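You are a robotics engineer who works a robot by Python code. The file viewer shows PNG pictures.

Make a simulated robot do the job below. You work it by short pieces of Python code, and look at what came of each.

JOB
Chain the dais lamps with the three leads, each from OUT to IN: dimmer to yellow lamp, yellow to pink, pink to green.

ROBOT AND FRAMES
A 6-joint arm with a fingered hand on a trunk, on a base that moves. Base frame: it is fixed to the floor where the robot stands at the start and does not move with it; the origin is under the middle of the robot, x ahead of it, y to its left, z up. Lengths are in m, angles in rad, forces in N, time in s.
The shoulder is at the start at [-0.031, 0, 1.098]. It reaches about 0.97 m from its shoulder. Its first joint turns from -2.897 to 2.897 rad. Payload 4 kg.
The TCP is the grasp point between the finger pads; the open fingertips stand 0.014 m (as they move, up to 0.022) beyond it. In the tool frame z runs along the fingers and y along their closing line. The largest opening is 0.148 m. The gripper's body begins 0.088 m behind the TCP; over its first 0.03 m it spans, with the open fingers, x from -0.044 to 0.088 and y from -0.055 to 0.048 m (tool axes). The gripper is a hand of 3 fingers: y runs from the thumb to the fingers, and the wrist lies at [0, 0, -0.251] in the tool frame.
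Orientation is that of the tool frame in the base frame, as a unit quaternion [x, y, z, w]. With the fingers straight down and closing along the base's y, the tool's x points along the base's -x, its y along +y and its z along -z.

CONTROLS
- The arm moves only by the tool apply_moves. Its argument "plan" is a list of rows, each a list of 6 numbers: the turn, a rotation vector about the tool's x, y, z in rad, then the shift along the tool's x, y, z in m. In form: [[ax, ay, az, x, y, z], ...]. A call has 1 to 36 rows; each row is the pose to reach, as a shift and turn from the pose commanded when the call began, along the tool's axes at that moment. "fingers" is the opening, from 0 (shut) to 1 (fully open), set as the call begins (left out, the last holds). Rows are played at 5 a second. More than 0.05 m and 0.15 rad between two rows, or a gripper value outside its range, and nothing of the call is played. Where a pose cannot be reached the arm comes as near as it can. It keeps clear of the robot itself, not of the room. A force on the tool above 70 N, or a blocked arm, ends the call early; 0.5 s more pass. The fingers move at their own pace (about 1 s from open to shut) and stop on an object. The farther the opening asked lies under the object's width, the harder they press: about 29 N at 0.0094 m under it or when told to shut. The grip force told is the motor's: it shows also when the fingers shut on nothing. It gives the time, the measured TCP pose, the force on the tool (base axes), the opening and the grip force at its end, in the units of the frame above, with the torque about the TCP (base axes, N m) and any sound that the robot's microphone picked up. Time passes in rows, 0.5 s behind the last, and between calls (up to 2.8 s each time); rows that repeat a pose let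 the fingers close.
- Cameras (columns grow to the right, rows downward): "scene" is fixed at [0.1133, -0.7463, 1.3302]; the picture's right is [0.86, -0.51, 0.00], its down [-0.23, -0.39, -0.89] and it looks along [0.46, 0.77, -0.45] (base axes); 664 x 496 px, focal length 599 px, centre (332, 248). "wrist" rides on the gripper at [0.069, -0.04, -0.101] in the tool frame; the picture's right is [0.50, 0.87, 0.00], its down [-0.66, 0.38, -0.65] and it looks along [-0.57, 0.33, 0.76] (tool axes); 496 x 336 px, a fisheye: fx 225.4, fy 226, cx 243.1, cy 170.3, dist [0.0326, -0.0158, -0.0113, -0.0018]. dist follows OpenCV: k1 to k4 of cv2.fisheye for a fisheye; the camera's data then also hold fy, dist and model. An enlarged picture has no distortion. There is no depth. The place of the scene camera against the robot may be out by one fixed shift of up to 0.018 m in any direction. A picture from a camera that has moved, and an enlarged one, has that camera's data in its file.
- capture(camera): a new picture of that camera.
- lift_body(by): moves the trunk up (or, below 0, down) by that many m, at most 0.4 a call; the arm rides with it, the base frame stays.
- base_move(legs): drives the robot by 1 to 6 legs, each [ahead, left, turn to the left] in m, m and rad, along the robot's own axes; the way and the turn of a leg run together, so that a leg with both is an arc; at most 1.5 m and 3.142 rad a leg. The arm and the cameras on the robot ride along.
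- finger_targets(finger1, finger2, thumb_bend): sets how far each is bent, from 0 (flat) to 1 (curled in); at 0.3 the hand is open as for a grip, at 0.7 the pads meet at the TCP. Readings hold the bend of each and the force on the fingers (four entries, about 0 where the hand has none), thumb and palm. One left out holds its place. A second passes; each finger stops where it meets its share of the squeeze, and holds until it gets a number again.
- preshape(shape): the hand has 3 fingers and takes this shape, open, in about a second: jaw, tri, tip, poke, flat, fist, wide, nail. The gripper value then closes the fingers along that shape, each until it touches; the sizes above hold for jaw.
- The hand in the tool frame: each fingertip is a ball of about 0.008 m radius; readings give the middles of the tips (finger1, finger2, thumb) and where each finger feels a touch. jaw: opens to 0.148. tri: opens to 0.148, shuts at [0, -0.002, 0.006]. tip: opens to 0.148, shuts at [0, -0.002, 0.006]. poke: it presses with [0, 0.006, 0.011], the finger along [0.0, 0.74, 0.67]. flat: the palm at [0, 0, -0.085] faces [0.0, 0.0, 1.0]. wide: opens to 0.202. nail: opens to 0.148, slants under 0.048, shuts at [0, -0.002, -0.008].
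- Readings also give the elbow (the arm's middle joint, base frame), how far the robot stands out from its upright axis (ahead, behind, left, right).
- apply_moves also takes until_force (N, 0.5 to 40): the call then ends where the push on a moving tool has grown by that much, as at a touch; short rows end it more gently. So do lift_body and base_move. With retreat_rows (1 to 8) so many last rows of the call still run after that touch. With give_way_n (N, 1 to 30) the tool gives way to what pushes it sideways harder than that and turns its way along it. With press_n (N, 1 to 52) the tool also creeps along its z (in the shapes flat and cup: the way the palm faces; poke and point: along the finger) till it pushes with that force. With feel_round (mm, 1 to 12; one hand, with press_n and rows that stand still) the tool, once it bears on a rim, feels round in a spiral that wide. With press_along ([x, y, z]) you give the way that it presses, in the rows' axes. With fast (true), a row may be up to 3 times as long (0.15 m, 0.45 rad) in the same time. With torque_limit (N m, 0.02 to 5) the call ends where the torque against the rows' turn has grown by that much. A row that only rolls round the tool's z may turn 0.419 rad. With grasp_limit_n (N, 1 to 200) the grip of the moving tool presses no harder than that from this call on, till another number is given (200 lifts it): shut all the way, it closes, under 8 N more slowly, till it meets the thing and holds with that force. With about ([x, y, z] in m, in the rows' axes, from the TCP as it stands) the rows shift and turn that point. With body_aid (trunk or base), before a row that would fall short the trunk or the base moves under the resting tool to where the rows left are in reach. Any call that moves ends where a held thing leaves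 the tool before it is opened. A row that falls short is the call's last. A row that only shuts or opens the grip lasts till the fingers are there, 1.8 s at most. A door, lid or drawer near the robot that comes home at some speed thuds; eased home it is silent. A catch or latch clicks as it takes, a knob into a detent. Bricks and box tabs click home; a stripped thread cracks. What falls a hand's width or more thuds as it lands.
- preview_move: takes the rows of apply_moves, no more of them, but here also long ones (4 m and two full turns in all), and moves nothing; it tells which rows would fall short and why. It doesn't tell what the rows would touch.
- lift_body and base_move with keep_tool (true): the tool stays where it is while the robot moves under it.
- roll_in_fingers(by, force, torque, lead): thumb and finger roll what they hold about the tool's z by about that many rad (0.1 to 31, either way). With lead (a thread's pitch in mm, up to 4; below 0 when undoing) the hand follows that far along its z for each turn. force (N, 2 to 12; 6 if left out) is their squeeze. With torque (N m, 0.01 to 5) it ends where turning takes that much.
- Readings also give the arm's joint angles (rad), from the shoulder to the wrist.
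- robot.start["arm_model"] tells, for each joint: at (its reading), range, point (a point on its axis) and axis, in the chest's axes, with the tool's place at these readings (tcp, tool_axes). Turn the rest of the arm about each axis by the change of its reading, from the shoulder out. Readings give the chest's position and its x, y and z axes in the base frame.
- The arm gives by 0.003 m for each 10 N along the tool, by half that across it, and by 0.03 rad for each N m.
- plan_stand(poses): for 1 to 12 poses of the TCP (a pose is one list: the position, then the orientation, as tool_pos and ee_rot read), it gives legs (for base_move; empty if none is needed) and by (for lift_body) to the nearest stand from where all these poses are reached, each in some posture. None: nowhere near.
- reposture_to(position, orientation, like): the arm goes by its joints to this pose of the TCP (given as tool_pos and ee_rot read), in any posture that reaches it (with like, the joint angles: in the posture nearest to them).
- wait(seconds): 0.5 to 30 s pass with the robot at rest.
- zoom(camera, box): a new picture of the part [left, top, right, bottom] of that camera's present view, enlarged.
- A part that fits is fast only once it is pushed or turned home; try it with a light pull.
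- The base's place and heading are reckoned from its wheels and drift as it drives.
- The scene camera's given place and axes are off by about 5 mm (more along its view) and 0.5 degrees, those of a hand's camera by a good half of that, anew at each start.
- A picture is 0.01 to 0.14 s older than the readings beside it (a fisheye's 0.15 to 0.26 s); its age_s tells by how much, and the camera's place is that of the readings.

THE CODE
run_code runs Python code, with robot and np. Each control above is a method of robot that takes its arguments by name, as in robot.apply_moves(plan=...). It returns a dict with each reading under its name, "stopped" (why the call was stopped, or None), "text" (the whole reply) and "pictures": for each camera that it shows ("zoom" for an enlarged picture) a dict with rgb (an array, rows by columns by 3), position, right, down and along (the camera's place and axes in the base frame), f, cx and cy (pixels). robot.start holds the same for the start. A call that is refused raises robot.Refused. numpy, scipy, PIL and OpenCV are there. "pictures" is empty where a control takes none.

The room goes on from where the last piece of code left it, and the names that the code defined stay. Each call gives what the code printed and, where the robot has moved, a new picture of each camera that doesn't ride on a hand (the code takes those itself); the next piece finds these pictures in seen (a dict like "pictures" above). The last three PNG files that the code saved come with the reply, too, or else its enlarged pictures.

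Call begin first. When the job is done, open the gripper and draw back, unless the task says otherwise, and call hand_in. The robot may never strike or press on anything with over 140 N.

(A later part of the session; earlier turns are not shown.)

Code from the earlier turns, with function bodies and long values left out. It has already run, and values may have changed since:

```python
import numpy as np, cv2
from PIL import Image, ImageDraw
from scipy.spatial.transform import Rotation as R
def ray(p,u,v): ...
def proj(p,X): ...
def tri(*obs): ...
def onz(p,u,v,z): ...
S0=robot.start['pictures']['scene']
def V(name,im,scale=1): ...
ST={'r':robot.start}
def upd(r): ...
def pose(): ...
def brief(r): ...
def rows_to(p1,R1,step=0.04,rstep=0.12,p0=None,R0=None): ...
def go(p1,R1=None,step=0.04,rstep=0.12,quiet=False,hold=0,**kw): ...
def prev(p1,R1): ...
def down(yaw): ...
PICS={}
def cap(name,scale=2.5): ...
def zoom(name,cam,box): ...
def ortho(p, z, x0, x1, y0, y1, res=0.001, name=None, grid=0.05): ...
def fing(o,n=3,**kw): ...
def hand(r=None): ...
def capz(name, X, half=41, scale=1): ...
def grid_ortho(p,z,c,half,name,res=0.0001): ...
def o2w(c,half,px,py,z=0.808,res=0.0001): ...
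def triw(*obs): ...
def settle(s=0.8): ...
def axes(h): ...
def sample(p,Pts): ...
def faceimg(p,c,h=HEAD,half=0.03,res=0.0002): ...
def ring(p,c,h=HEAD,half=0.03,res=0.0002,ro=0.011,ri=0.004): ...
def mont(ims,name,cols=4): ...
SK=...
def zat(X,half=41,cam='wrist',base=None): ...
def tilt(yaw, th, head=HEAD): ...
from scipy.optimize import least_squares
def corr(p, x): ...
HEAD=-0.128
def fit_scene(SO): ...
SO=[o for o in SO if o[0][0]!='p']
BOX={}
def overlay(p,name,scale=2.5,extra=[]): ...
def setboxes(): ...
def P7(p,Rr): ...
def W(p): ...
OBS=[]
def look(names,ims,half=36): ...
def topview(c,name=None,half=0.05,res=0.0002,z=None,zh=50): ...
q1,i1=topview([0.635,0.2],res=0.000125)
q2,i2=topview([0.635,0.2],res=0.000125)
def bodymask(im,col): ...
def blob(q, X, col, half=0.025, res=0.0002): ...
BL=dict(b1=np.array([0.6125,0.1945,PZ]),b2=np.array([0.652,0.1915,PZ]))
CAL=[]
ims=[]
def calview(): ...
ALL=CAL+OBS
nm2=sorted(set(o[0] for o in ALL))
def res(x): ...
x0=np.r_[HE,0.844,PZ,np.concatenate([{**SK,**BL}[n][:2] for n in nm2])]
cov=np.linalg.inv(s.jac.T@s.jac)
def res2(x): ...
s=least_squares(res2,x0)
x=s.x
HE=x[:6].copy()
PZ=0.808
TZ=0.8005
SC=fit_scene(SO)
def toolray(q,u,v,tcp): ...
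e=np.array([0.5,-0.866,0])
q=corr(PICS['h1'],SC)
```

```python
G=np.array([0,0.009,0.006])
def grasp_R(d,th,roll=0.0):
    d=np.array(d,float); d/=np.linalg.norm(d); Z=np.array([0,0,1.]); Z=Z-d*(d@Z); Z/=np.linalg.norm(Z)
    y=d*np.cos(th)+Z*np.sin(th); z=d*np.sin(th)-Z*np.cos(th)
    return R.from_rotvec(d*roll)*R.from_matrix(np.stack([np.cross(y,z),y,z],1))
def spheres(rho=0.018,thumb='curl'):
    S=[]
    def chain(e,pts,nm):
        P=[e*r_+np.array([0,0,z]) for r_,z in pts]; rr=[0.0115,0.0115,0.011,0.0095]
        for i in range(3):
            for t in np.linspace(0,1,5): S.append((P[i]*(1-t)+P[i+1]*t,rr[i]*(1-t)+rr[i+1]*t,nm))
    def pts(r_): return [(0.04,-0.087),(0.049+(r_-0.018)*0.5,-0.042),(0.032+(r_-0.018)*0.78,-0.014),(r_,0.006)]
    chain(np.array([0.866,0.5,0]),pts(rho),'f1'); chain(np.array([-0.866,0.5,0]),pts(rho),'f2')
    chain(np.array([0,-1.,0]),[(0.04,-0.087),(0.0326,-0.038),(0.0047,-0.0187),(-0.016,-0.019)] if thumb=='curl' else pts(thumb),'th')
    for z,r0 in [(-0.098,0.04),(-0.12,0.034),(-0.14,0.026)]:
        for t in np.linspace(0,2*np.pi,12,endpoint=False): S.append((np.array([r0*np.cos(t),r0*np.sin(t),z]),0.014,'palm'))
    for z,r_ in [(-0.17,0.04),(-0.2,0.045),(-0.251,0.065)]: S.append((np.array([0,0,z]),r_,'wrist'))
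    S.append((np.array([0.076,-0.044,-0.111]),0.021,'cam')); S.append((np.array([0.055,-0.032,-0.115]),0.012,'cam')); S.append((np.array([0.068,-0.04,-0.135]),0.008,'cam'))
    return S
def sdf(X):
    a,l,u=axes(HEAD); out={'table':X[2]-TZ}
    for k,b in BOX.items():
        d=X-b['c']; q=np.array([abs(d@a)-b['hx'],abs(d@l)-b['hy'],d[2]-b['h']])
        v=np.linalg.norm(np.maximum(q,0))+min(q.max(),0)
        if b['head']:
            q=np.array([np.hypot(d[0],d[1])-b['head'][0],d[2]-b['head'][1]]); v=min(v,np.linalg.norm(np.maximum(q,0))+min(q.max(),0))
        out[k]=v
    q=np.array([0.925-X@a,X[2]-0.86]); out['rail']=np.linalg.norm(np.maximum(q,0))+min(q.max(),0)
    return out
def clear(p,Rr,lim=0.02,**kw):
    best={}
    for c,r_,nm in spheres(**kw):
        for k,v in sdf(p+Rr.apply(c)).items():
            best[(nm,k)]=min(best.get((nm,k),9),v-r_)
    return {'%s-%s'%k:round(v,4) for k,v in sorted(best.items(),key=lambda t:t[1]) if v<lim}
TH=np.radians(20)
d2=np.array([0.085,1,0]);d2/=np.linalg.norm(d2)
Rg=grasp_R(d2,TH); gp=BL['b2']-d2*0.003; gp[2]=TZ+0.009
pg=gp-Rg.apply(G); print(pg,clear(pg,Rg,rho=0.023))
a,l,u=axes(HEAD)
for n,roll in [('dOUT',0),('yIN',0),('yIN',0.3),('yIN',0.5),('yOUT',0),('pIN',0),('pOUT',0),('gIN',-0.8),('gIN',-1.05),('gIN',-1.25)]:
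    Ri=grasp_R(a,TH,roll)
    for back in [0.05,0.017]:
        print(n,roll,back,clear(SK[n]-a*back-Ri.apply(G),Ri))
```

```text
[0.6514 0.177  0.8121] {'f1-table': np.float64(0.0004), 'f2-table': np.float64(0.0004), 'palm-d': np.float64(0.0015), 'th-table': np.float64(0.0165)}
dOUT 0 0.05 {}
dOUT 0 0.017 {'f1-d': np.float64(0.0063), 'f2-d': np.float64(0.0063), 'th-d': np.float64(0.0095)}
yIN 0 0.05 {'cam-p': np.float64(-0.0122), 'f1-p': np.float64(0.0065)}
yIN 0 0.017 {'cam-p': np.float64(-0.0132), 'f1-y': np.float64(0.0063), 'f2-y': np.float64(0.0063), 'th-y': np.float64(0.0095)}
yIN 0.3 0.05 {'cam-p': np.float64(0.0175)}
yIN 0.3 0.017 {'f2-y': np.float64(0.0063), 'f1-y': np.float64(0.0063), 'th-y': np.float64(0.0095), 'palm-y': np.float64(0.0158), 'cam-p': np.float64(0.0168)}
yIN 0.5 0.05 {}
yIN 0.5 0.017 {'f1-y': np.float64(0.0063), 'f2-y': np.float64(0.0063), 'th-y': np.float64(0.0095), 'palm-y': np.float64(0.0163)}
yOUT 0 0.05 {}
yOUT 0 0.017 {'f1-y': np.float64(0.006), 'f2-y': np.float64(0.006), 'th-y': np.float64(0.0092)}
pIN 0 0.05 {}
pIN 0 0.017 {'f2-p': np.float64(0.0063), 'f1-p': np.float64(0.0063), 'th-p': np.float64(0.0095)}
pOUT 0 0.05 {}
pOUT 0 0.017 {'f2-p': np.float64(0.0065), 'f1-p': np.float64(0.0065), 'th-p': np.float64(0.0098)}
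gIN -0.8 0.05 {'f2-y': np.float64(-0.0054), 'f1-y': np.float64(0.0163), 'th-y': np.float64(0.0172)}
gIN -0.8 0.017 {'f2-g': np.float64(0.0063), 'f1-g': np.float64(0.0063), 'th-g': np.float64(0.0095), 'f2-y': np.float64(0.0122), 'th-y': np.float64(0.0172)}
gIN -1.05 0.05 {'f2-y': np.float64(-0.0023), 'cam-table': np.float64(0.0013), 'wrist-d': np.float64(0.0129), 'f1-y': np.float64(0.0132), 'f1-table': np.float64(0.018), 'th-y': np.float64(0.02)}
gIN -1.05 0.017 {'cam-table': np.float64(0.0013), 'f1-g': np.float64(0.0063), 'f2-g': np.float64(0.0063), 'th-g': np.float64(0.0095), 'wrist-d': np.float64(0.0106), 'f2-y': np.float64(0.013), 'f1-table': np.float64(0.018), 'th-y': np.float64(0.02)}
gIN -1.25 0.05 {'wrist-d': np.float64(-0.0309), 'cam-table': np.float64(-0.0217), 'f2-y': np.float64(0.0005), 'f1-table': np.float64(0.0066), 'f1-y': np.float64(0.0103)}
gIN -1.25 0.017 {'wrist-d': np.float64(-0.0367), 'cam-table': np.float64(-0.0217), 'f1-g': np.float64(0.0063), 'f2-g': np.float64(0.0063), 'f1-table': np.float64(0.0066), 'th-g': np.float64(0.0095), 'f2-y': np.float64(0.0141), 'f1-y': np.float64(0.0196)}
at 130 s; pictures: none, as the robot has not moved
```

```python
_clear=clear
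def clear(p,Rr,lim=0.02,**kw): return {k:float(v) for k,v in _clear(p,Rr,lim,**kw).items()}
def fine(p,Rr,n=2,tol=0.0007,**kw):
    for i in range(n):
        p0,R0=pose()
        if np.linalg.norm(p0-p)<tol and (R0.inv()*Rr).magnitude()<0.008: break
        go(p,Rr,quiet=True,hold=1,**kw)
    p0,R0=pose(); print('at',p0,'err',((p0-p)*1000).round(1),'rot',round((R0.inv()*Rr).magnitude(),4))
TH=np.radians(15)
Rg=grasp_R(d2,TH); gp=BL['b2']-d2*0.003; gp[2]=TZ+0.009
pg=gp-Rg.apply(G); print(pg,clear(pg,Rg,rho=0.023))
Ri=grasp_R(a,TH); print(clear(SK['dOUT']-a*0.017-Ri.apply(G),Ri))
go(pg+[0,0,0.10],Rg)
fing(0.2)
upd(robot.finger_targets(finger1=0.615,finger2=0.615,thumb_bend=0.88)); hand()
go(pg+[0,0,0.025],Rg,step=0.02); fine(pg+[0,0,0.025],Rg); settle()
def plugline(c,d): return [(c-d*0.014,c+d*0.042)]
def zgrip(name,half=60,scale=2,extra=[],pt=None):
    p,Rr=pose(); X=p+Rr.apply(G+[0,0.01,0.005]) if pt is None else pt
    q=W(zat(X,half,base=W(robot.capture(camera='wrist')['pictures']['wrist']))); PICS[name]=q
    I=Image.fromarray(q['rgb']).resize((int(q['rgb'].shape[1]*scale),int(q['rgb'].shape[0]*scale)),Image.BICUBIC); d=ImageDraw.Draw(I)
    for A,B in extra: d.line([tuple((proj(q,A)+.5)*scale-.5),tuple((proj(q,B)+.5)*scale-.5)],fill='red')
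    I.save(name+'.png'); return q
def zscene(name,X,half=55,scale=1.5,extra=[]):
    q=corr(zat(X,half,cam='scene',base=corr(S0,SC)),SC); PICS[name]=q
    I=Image.fromarray(q['rgb']).resize((int(q['rgb'].shape[1]*scale),int(q['rgb'].shape[0]*scale)),Image.BICUBIC); d=ImageDraw.Draw(I)
    for A,B in extra: d.line([tuple((proj(q,A)+.5)*scale-.5),tuple((proj(q,B)+.5)*scale-.5)],fill='red')
    I.save(name+'.png'); return q
zgrip('g',extra=plugline(BL['b2'],d2),pt=BL['b2']+[0,0,0.01]); zscene('gs',BL['b2']+[0,0,0.03],extra=plugline(BL['b2'],d2));
```

```text
[0.6514 0.1773 0.813 ] {'f1-table': 0.0001, 'f2-table': 0.0001, 'palm-d': 0.0092, 'th-table': 0.0183}
{'f1-d': 0.0032, 'f2-d': 0.0032, 'th-d': 0.0072}
t 131.6 pos [0.6502, 0.1753, 0.9148] q [0.043, 0.99, 0.132, 0.008] F [0.5, 0.3, 0.2] T [-0.02, -0.01, -0.01] w 0.1475 ff 0.0 stop None
fingers w 0.0198 bend [0.61, 0.61, 0.93] tips [[0.0212, 0.0113, 0.0061], [-0.0207, 0.012, 0.0069], [0.0006, 0.0196, -0.0206]] ff 0.0 [0.1, 0.1, 0.0, 0.0, 0.0, 0.1]
t 137.0 pos [0.6535, 0.1795, 0.8381] q [0.039, 0.991, 0.132, 0.005] F [0.0, 0.2, -0.4] T [-0.01, -0.04, -0.01] w 0.0199 ff 0.1 stop None
at [0.6513 0.1761 0.8358] err [-0.1 -1.2 -2.2] rot 0.0058
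at 139 s; pictures: scene, g.png, gs.png
```

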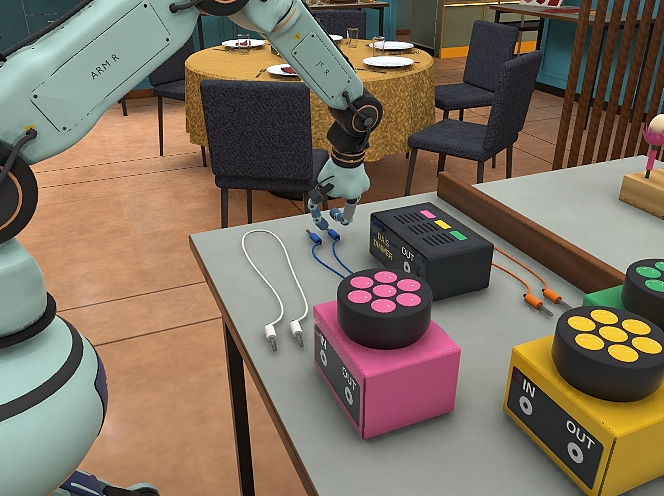

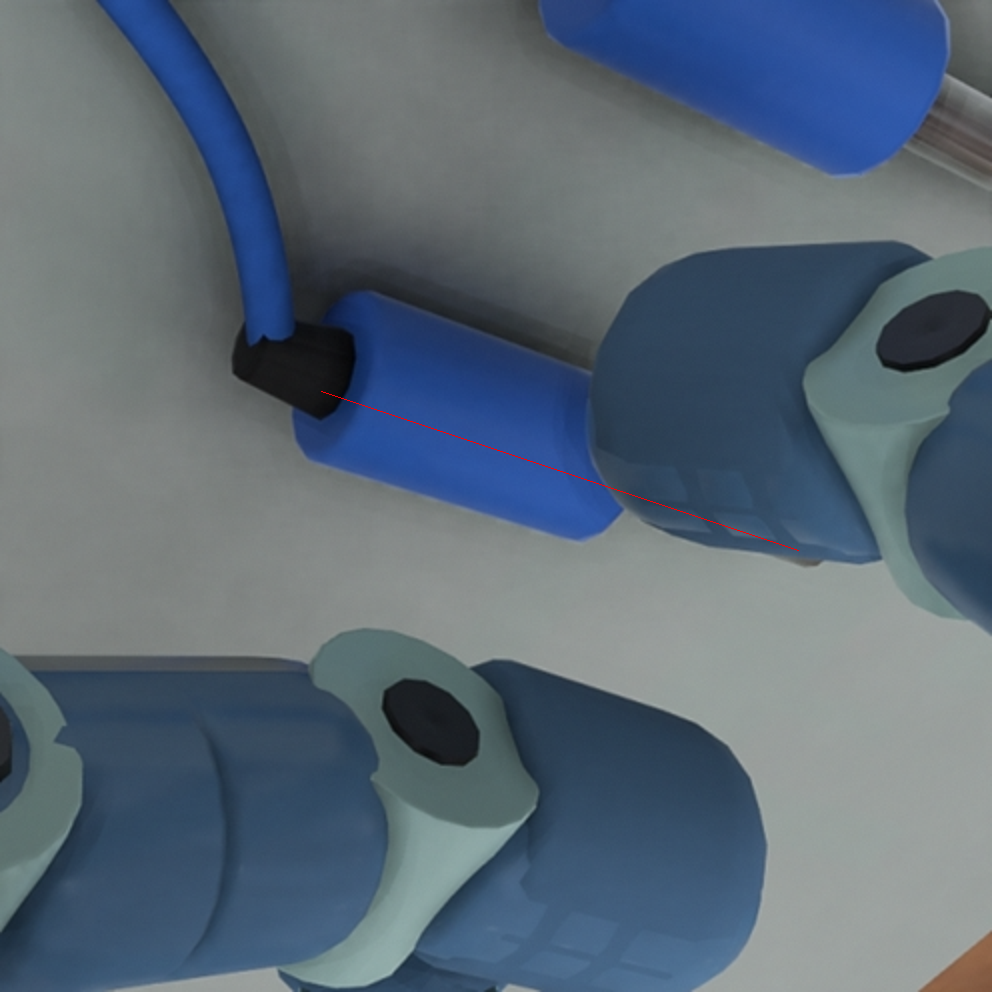

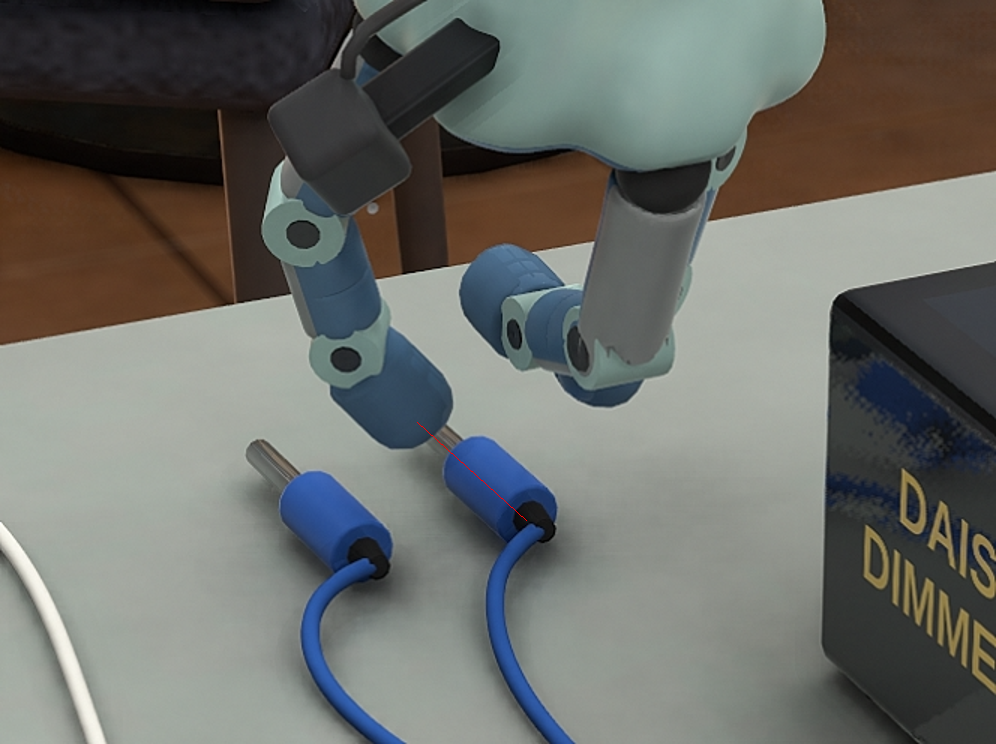

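```python
def rel(dp,rv=(0,0,0),step=0.01,rstep=0.08,about=None,hold=0,quiet=False,**kw):
    # shift dp and turn rv given in base axes
    p0,R0=pose(); dpt=R0.inv().apply(np.array(dp,float)); rvt=R0.inv().apply(np.array(rv,float))
    n=max(1,int(np.ceil(max(np.linalg.norm(dpt)/step,np.linalg.norm(rvt)/rstep)-1e-6)))
    rows=[list(map(float,np.r_[rvt*(i+1)/n,dpt*(i+1)/n])) for i in range(n)]; rows+=[rows[-1]]*hold
    if about is not None: kw['about']=[float(v) for v in about]
    r=upd(robot.apply_moves(plan=rows,**kw))
    if not quiet or r['stopped']: brief(r)
    return r
print(pose()[0],pg)
rel([0,0.0006,-0.015],step=0.005,until_force=4)
r=rel([0,0,-0.013],step=0.001,until_force=2.5); print(r['text'])
settle(); brief(ST['r'])
zgrip('g',extra=plugline(BL['b2'],d2),pt=BL['b2']+[0,0,0.005]); zscene('gs',BL['b2']+[0,0,0.02],extra=plugline(BL['b2'],d2));
```

```text
[0.6513 0.1761 0.8358] [0.6514 0.1773 0.813 ]
t 140.5 pos [0.6517, 0.1765, 0.8205] q [0.043, 0.991, 0.128, 0.004] F [-0.3, 0.4, 0.0] T [0.04, 0.01, 0.01] w 0.0175 ff 0.0 stop None
t 143.3 pos [0.6492, 0.176, 0.8134] q [0.044, 0.991, 0.129, 0.004] F [0.2, 0.7, 0.5] T [0.01, -0.03, 0.01] w 0.0177 ff 0.3 stop stopped in row 12: the force on the tool changed by as much as was asked; the commanded pose now lies on the row's line, as far along as the tool got
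time: 143.3
tool_pos: [0.6492, 0.176, 0.8134]
ee_rot: [0.044, 0.991, 0.129, 0.004]
force: [0.2, 0.7, 0.5]
ft_torque: [0.01, -0.03, 0.01]
width: 0.0177
finger_force: 0.3
shape: fingers
bend: [0.61, 0.61, 0.89]
finger forces: [0.0, 1.4, 0.1, 0.0, 0.0, 0.1]
fingertips: [[0.0212, 0.0113, 0.0061], [-0.0207, 0.012, 0.0069], [-0.0002, 0.0192, -0.0179]]
touch: [-, [-0.0228, 0.0065, 0.0155], -]
joint angles: [-0.19, 0.796, 0.0, 1.459, 0.346, 0.696, -1.555]
elbow: [0.3919, 0.0584, 1.2861]
joints allow a turn about the tool's z of: [4.538, -1.396]
trunk travel left (down, up): [-0.25, 0.067]
robot x, y, heading: [0.1033, -0.0006, 0.004]
stands out: [0.612, 0.293, 0.354, 0.26]
chest position: [0.04, 0.0008, 1.1038]
chest axes: [[0.9881, 0.002, -0.154], [-0.002, 1.0, 0.0001], [0.154, 0.0002, 0.9881]]
stopped in row 12: the force on the tool changed by as much as was asked; the commanded pose now lies on the row's line, as far along as the tool got
t 144.1 pos [0.6494, 0.1761, 0.8132] q [0.044, 0.991, 0.129, 0.004] F [0.5, -0.3, 0.4] T [0.0, -0.05, 0.01] w 0.0176 ff 0.5 stop None
at 144 s; pictures: scene, g.png, gs.png
```

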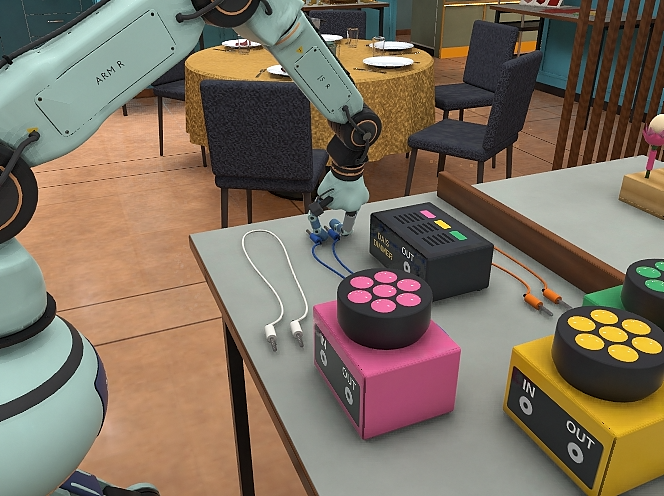

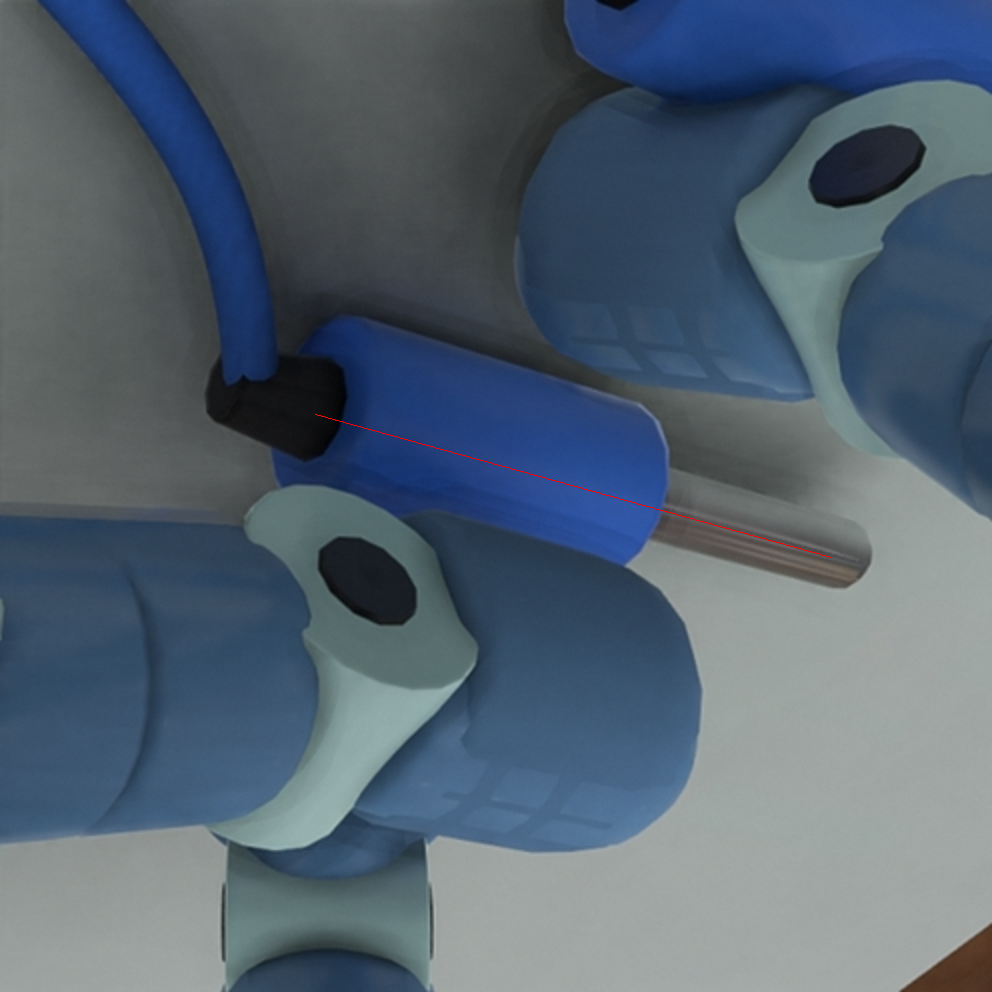

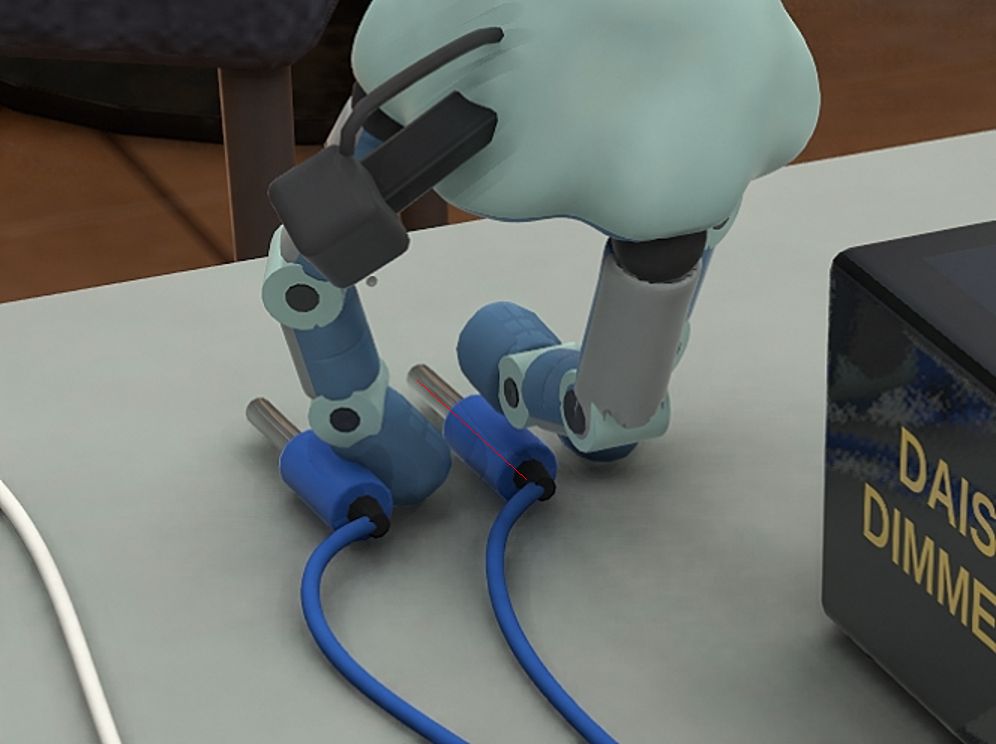

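```python
TZ=0.800; setboxes()
rel([0.002,0.0005,0.0004],hold=1)
r=upd(robot.finger_targets(finger1=0.72,finger2=0.72)); print(r['text'])
settle(); hand(); brief(ST['r']); print(ST['r'].get('touch'))
zgrip('g',extra=plugline(BL['b2'],d2),pt=BL['b2']+[0,0,0.005]); zscene('gs',BL['b2']+[0,0,0.02],extra=plugline(BL['b2'],d2));
```

```text
t 145.0 pos [0.6529, 0.1773, 0.8134] q [0.044, 0.991, 0.129, 0.004] F [0.5, -0.1, -0.3] T [-0.01, -0.01, -0.01] w 0.0171 ff 0.1 stop None
time: 146.3
tool_pos: [0.6533, 0.1772, 0.816]
ee_rot: [0.043, 0.99, 0.131, 0.008]
force: [1.1, 0.7, 10.0]
mean force: [0.66, 0.3, 5.76]
ft_torque: [0.05, -0.15, 0.06]
width: 0.0162
finger_force: 10.3
shape: fingers
bend: [0.7, 0.63, 0.93]
finger forces: [5.9, 13.8, 0.0, 0.0, 0.0, 0.0]
fingertips: [[0.0088, 0.0009, 0.0064], [-0.0151, 0.0096, 0.0098], [0.0006, 0.0197, -0.0181]]
touch: [[0.0035, 0.0035, 0.0084], [-0.0149, 0.005, 0.0151], -]
joint angles: [-0.192, 0.792, 0.0, 1.452, 0.347, 0.698, -1.555]
elbow: [0.3904, 0.0617, 1.2875]
trunk travel left (down, up): [-0.25, 0.067]
robot x, y, heading: [0.1033, -0.0005, 0.004]
stands out: [0.605, 0.293, 0.354, 0.26]
chest position: [0.0396, 0.0008, 1.1038]
chest axes: [[0.9881, 0.002, -0.1536], [-0.002, 1.0, 0.0001], [0.1536, 0.0002, 0.9881]]
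fingers w 0.0159 bend [0.68, 0.64, 0.88] tips [[0.01, 0.005, 0.0069], [-0.0154, 0.0064, 0.0094], [0.0006, 0.0197, -0.0181]] ff 8.3 [5.6, 11.9, 0.1, 0.0, 0.0, 0.1]
t 147.4 pos [0.6546, 0.1788, 0.8167] q [0.043, 0.99, 0.131, 0.007] F [0.3, 2.6, 8.1] T [0.1, -0.13, 0.07] w 0.0159 ff 8.3 stop None
[[0.005, 0.004, 0.0088], [-0.0142, 0.0031, 0.0139], None]
at 147 s; pictures: scene, g.png, gs.png
```

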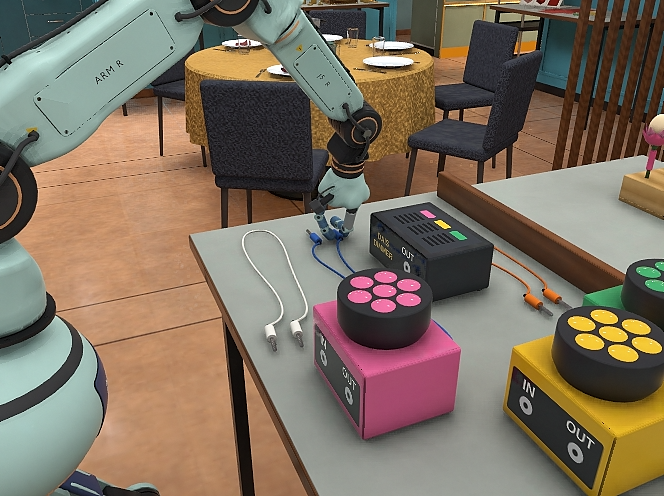

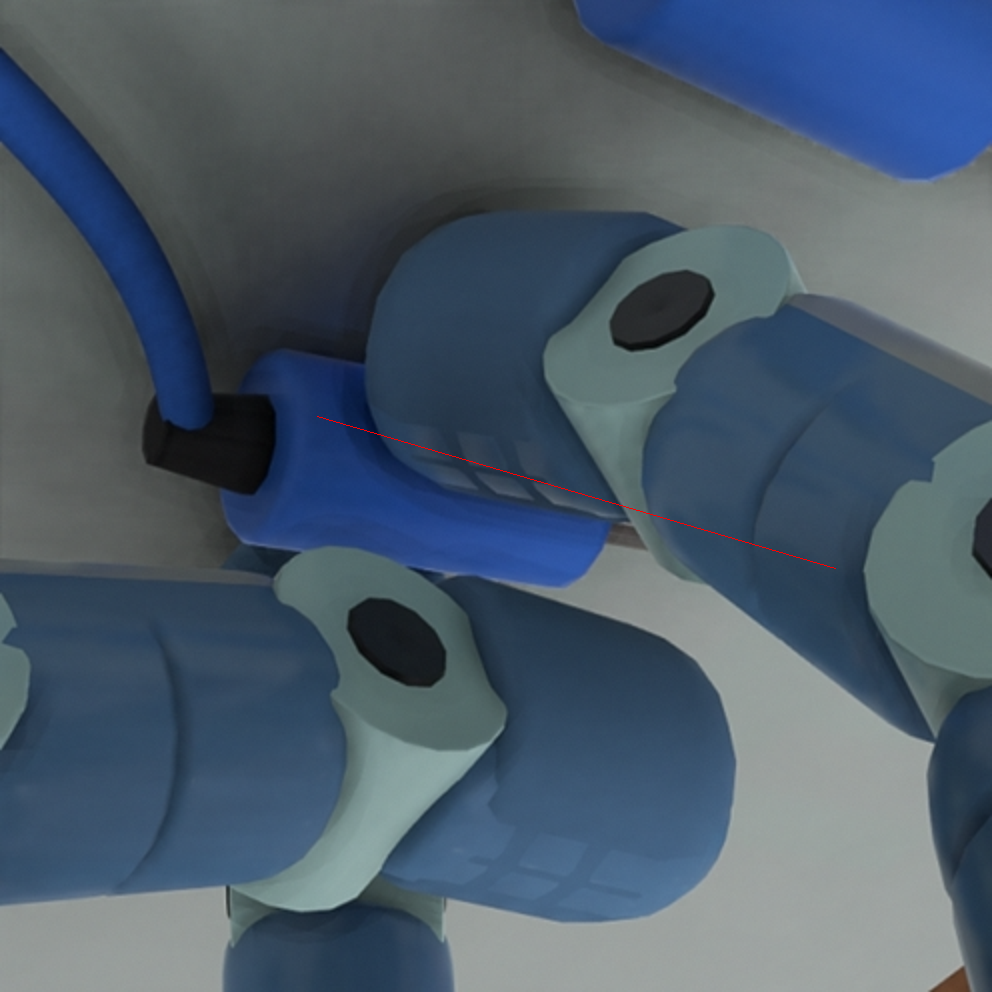

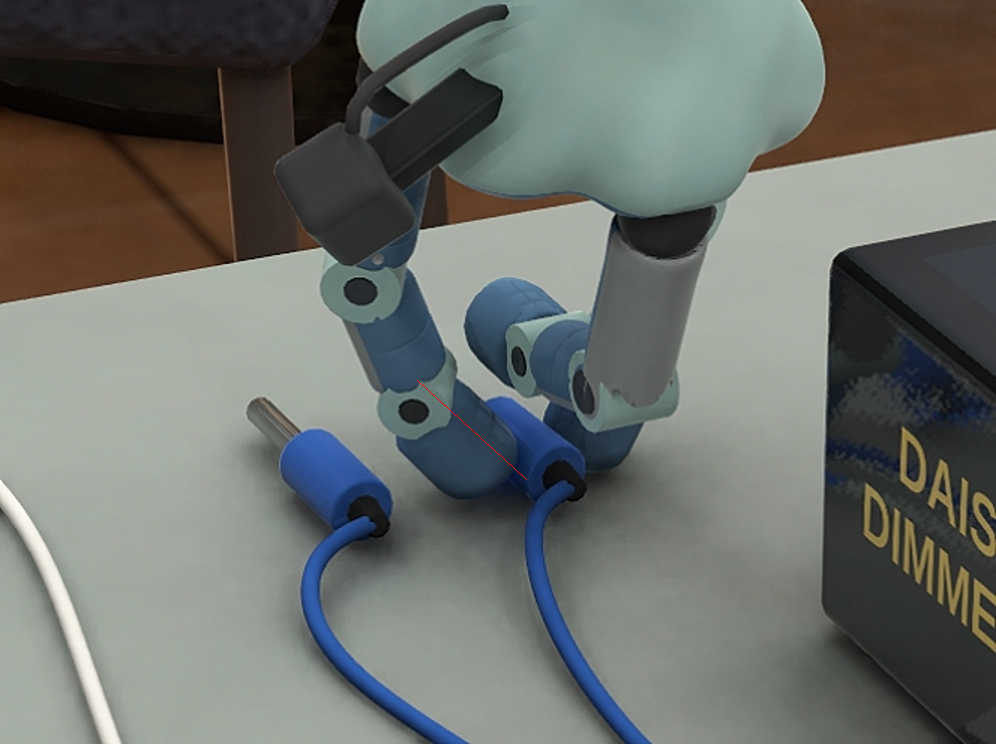

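```python
rel([0,0,0.004],step=0.001); hand(); print(ST['r'].get('touch'))
rel([0,0,0.010],step=0.002); hand(); print(ST['r'].get('touch'))
settle(); hand(); brief(ST['r']); print(ST['r'].get('touch'))
zgrip('g'); zscene('gs',BL['b2']+[0,0,0.02]);
```

```text
t 148.7 pos [0.6534, 0.1778, 0.8177] q [0.044, 0.991, 0.13, 0.005] F [0.6, 1.5, 3.7] T [0.05, -0.07, 0.03] w 0.0166 ff 6.2 stop None
fingers w 0.0166 bend [0.67, 0.65, 0.9] tips [[0.0097, 0.0046, 0.0071], [-0.0159, 0.0038, 0.0097], [0.0, 0.0204, -0.0192]] ff 6.2 [4.3, 6.8, 0.0, 0.1, 0.0, 0.0]
[[0.0048, 0.0036, 0.0092], [-0.0121, 0.0023, 0.0127], None]
t 150.1 pos [0.6529, 0.1789, 0.8274] q [0.045, 0.991, 0.13, 0.004] F [-0.2, 0.3, 1.2] T [0.01, 0.03, -0.02] w 0.0154 ff 2.2 stop None
fingers w 0.0154 bend [0.71, 0.69, 0.94] tips [[0.0055, 0.0026, 0.0055], [-0.0091, -0.0019, 0.009], [-0.0001, 0.0201, -0.0204]] ff 2.2 [1.4, 1.3, 0.0, 0.0, 0.0, 0.0]
[[0.003, 0.0002, 0.0127], [-0.0061, 0.0008, 0.0142], None]
fingers w 0.0191 bend [0.72, 0.7, 0.88] tips [[0.0029, 0.0026, 0.0056], [-0.0081, -0.0052, 0.009], [0.0002, 0.0203, -0.0239]] ff 4.1 [3.7, 4.1, 0.1, 0.0, 0.0, 0.0]
t 151.2 pos [0.6535, 0.1766, 0.8288] q [0.045, 0.991, 0.13, 0.005] F [1.7, 0.9, 3.1] T [0.02, -0.01, -0.02] w 0.0191 ff 4.1 stop None
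[[0.0017, -0.0025, 0.0109], [-0.0045, -0.0016, 0.0145], None]
at 151 s; pictures: scene, g.png, gs.png
```

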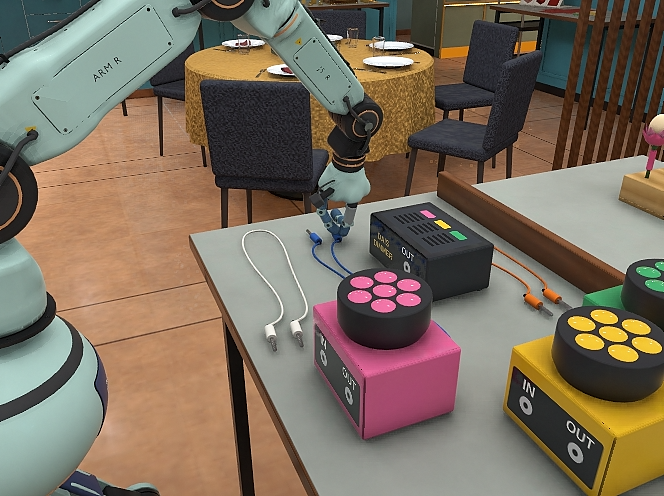

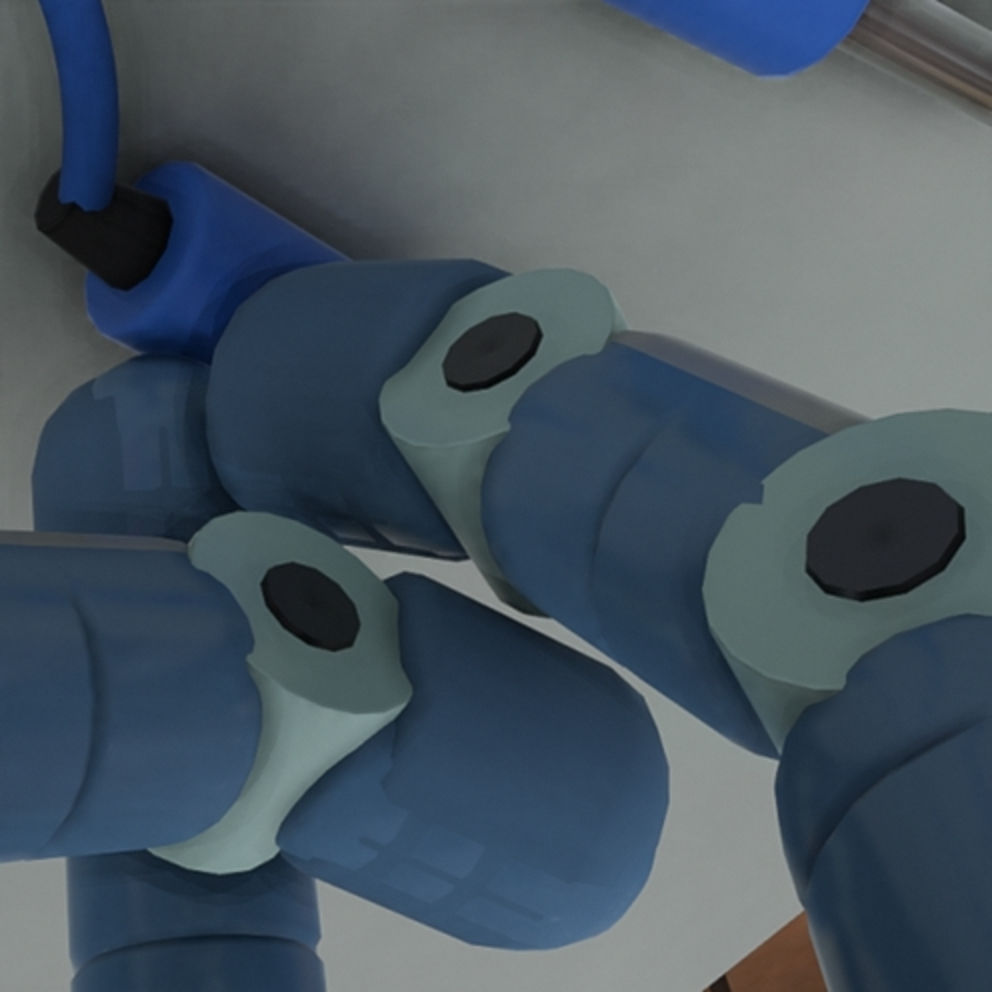

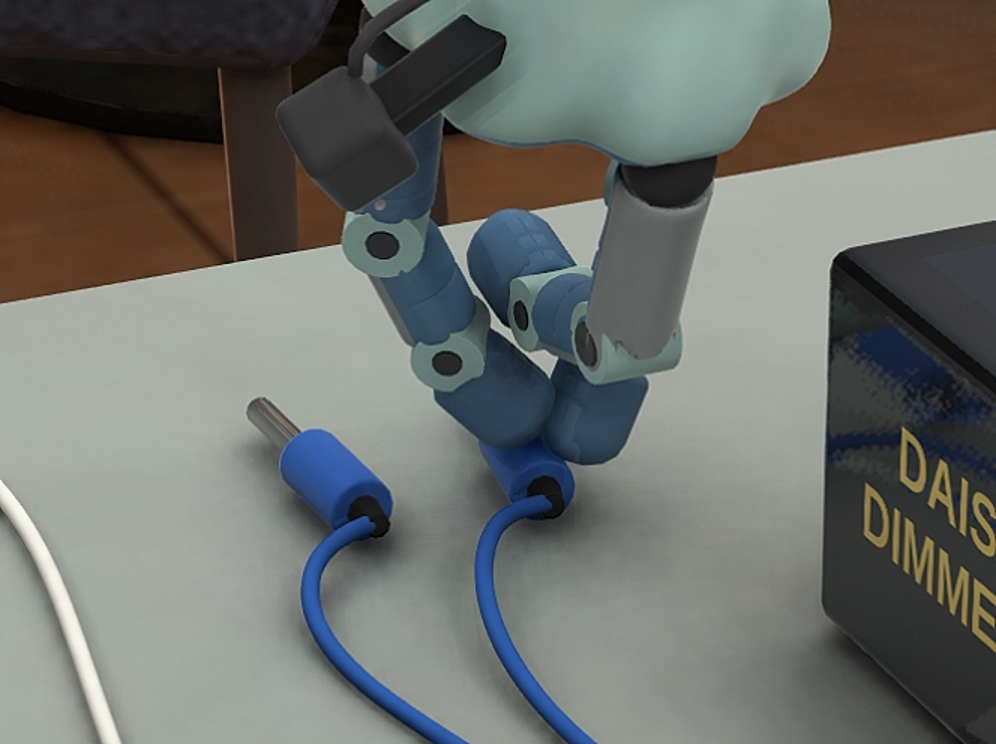

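```python
upd(robot.finger_targets(finger1=0.62,finger2=0.62)); 
rel([0,0,0.06],step=0.015)
go([0.648,0.18,0.90],grasp_R(d2,0),quiet=True)
upd(robot.preshape(shape='jaw'))
settle()
q1,i1=topview([0.635,0.19],res=0.000125)
Image.fromarray(i1).save('m.png')
def plugfit(q,X,col,z=None,half=0.03,res=0.0002):
    z=PZ if z is None else z
    Xb,im=blob(q,np.array(X),col)
    c=onz(q,*proj(q,Xb),z); return c
print(plugfit(q1,BL['b2'],'blue'),plugfit(q1,BL['b1'],'blue'))
```

```text
t 153.7 pos [0.6524, 0.1779, 0.8871] q [0.045, 0.991, 0.13, 0.004] F [0.5, -0.8, 0.5] T [0.0, 0.0, -0.01] w 0.0168 ff 0.0 stop None
[0.6502 0.1826 0.808 ] [0.6111 0.1936 0.808 ]
at 157 s; pictures: scene, m.png
```

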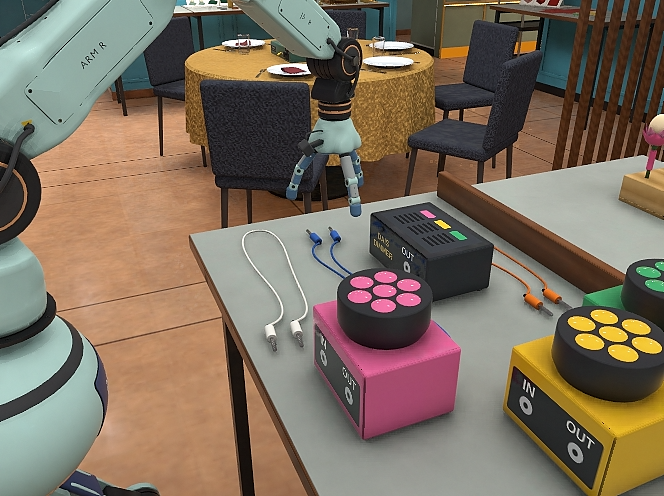

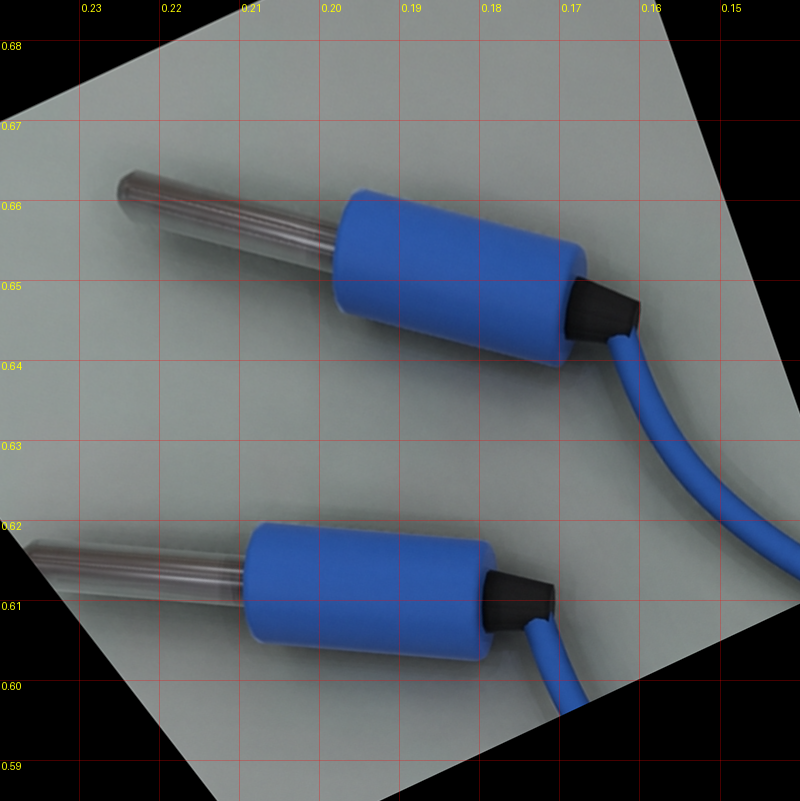

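```python
BL['b2']=np.array([0.6512,0.1826,PZ]); d2=np.array([0.016,0.065,0]); d2/=np.linalg.norm(d2)
Rg=grasp_R(d2,0); pg=BL['b2']-d2*0.013; pg[2]=0.8145
print(clear(pg,Rg,rho=0.023,thumb=0.023))
fing(0.2); hand()
go(pg+[0,0,0.012],Rg,step=0.02,hold=1)
p,_=pose(); rel(np.r_[(pg-p)[:2]*0.7,-0.004],hold=1)
r=rel([0,0,-0.012],step=0.001,until_force=2.0); hand(); print(r.get('touch'))
settle(); brief(ST['r']); print(pg)
zgrip('g',extra=plugline(BL['b2'],d2),pt=BL['b2']+[0,0,0.005]); zscene('gs',BL['b2']+[0,0,0.02],extra=plugline(BL['b2'],d2));
```

```text
{'f1-table': -0.001, 'f2-table': -0.001, 'th-table': -0.001}
jaw w 0.0293 bend [0.62, 0.63, 0.62] tips [[0.0189, 0.0109, 0.0051], [-0.019, 0.0118, 0.0057], [-0.0001, -0.0226, 0.0058]] ff 0.2 [0.0, 0.0, 0.1, 0.1, 0.1, 0.0]
t 160.5 pos [0.6494, 0.1686, 0.8252] q [0.117, 0.993, -0.003, -0.002] F [0.9, -0.4, 0.5] T [0.03, 0.03, 0.02] w 0.0292 ff 0.0 stop None
t 161.2 pos [0.648, 0.1711, 0.8235] q [0.117, 0.993, -0.003, -0.001] F [-0.1, 0.5, 0.3] T [-0.04, -0.02, -0.02] w 0.0292 ff 0.0 stop None
t 163.6 pos [0.6484, 0.1704, 0.8161] q [0.117, 0.993, -0.003, -0.001] F [-0.5, 0.4, 1.7] T [0.04, -0.03, -0.01] w 0.0293 ff 0.0 stop stopped in row 9: the force on the tool changed by as much as was asked; the commanded pose now lies on the row's line, as far along as the tool got
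jaw w 0.0293 bend [0.62, 0.62, 0.62] tips [[0.0189, 0.0109, 0.0051], [-0.019, 0.0118, 0.0057], [-0.0001, -0.0226, 0.0058]] ff 0.0 [0.7, 0.1, 0.0, 0.0, 0.0, 0.0]
[[0.0173, 0.0116, 0.0152], None, None]
t 164.4 pos [0.6484, 0.1704, 0.816] q [0.117, 0.993, -0.003, -0.001] F [-0.2, -0.5, 0.2] T [0.01, -0.02, 0.02] w 0.0299 ff 0.0 stop None
[0.6481 0.17   0.8145]
at 164 s; pictures: scene, g.png, gs.png
```

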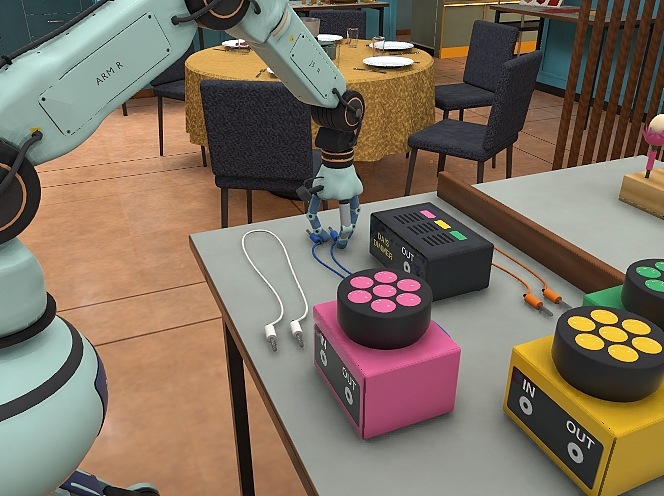

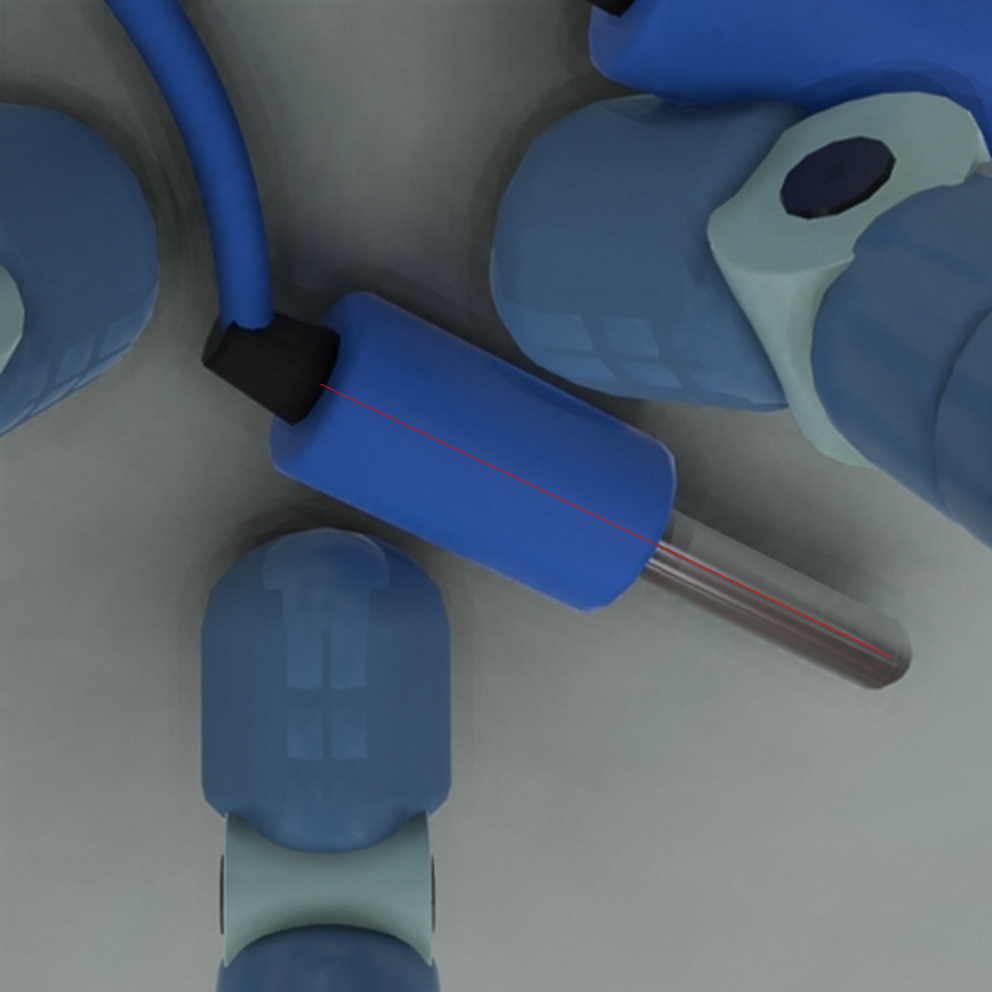

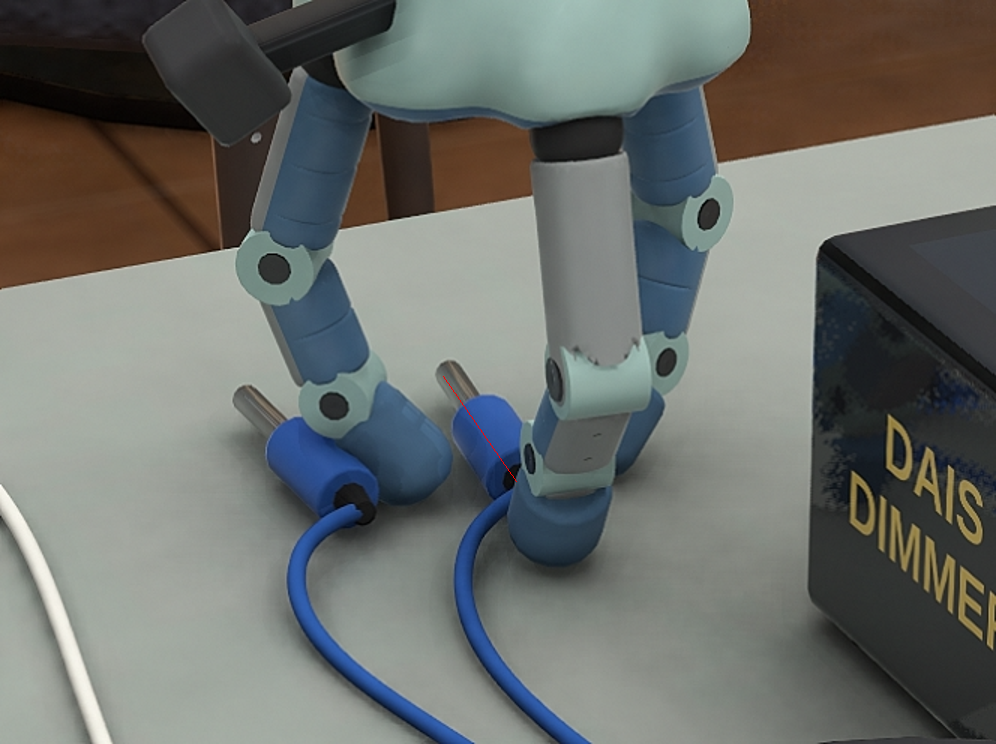

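```python
r=fing(0.0,n=6,grasp_limit_n=8); hand(); brief(r); print(r.get('touch'))
r=settle(); hand(); brief(r); print(r.get('touch'))
zgrip('g',extra=plugline(BL['b2'],d2),pt=BL['b2']+[0,0,0.005]); zscene('gs',BL['b2']+[0,0,0.02],extra=plugline(BL['b2'],d2));
```

```text
jaw w 0.0031 bend [0.67, 0.69, 0.7] tips [[0.0122, 0.0076, 0.0046], [-0.0108, 0.0054, 0.0039], [0.0001, -0.0024, 0.0048]] ff 3.4 [0.3, 0.0, 0.0, 0.0, 0.1, 0.0]
t 166.3 pos [0.6484, 0.1705, 0.8159] q [0.117, 0.993, -0.003, -0.001] F [-0.1, 0.6, 0.3] T [0.01, 0.01, -0.03] w 0.0031 ff 3.4 stop None
None
jaw w 0.0029 bend [0.67, 0.69, 0.7] tips [[0.0122, 0.0076, 0.0046], [-0.0107, 0.0058, 0.0046], [0.0009, -0.0028, 0.0052]] ff 3.9 [0.3, 0.0, 0.0, 0.0, 0.0, 0.0]
t 167.1 pos [0.6484, 0.1704, 0.816] q [0.117, 0.993, -0.003, -0.001] F [-0.3, 0.6, 0.3] T [0.03, 0.02, 0.02] w 0.0029 ff 3.9 stop None
None
at 167 s; pictures: scene, g.png, gs.png
```

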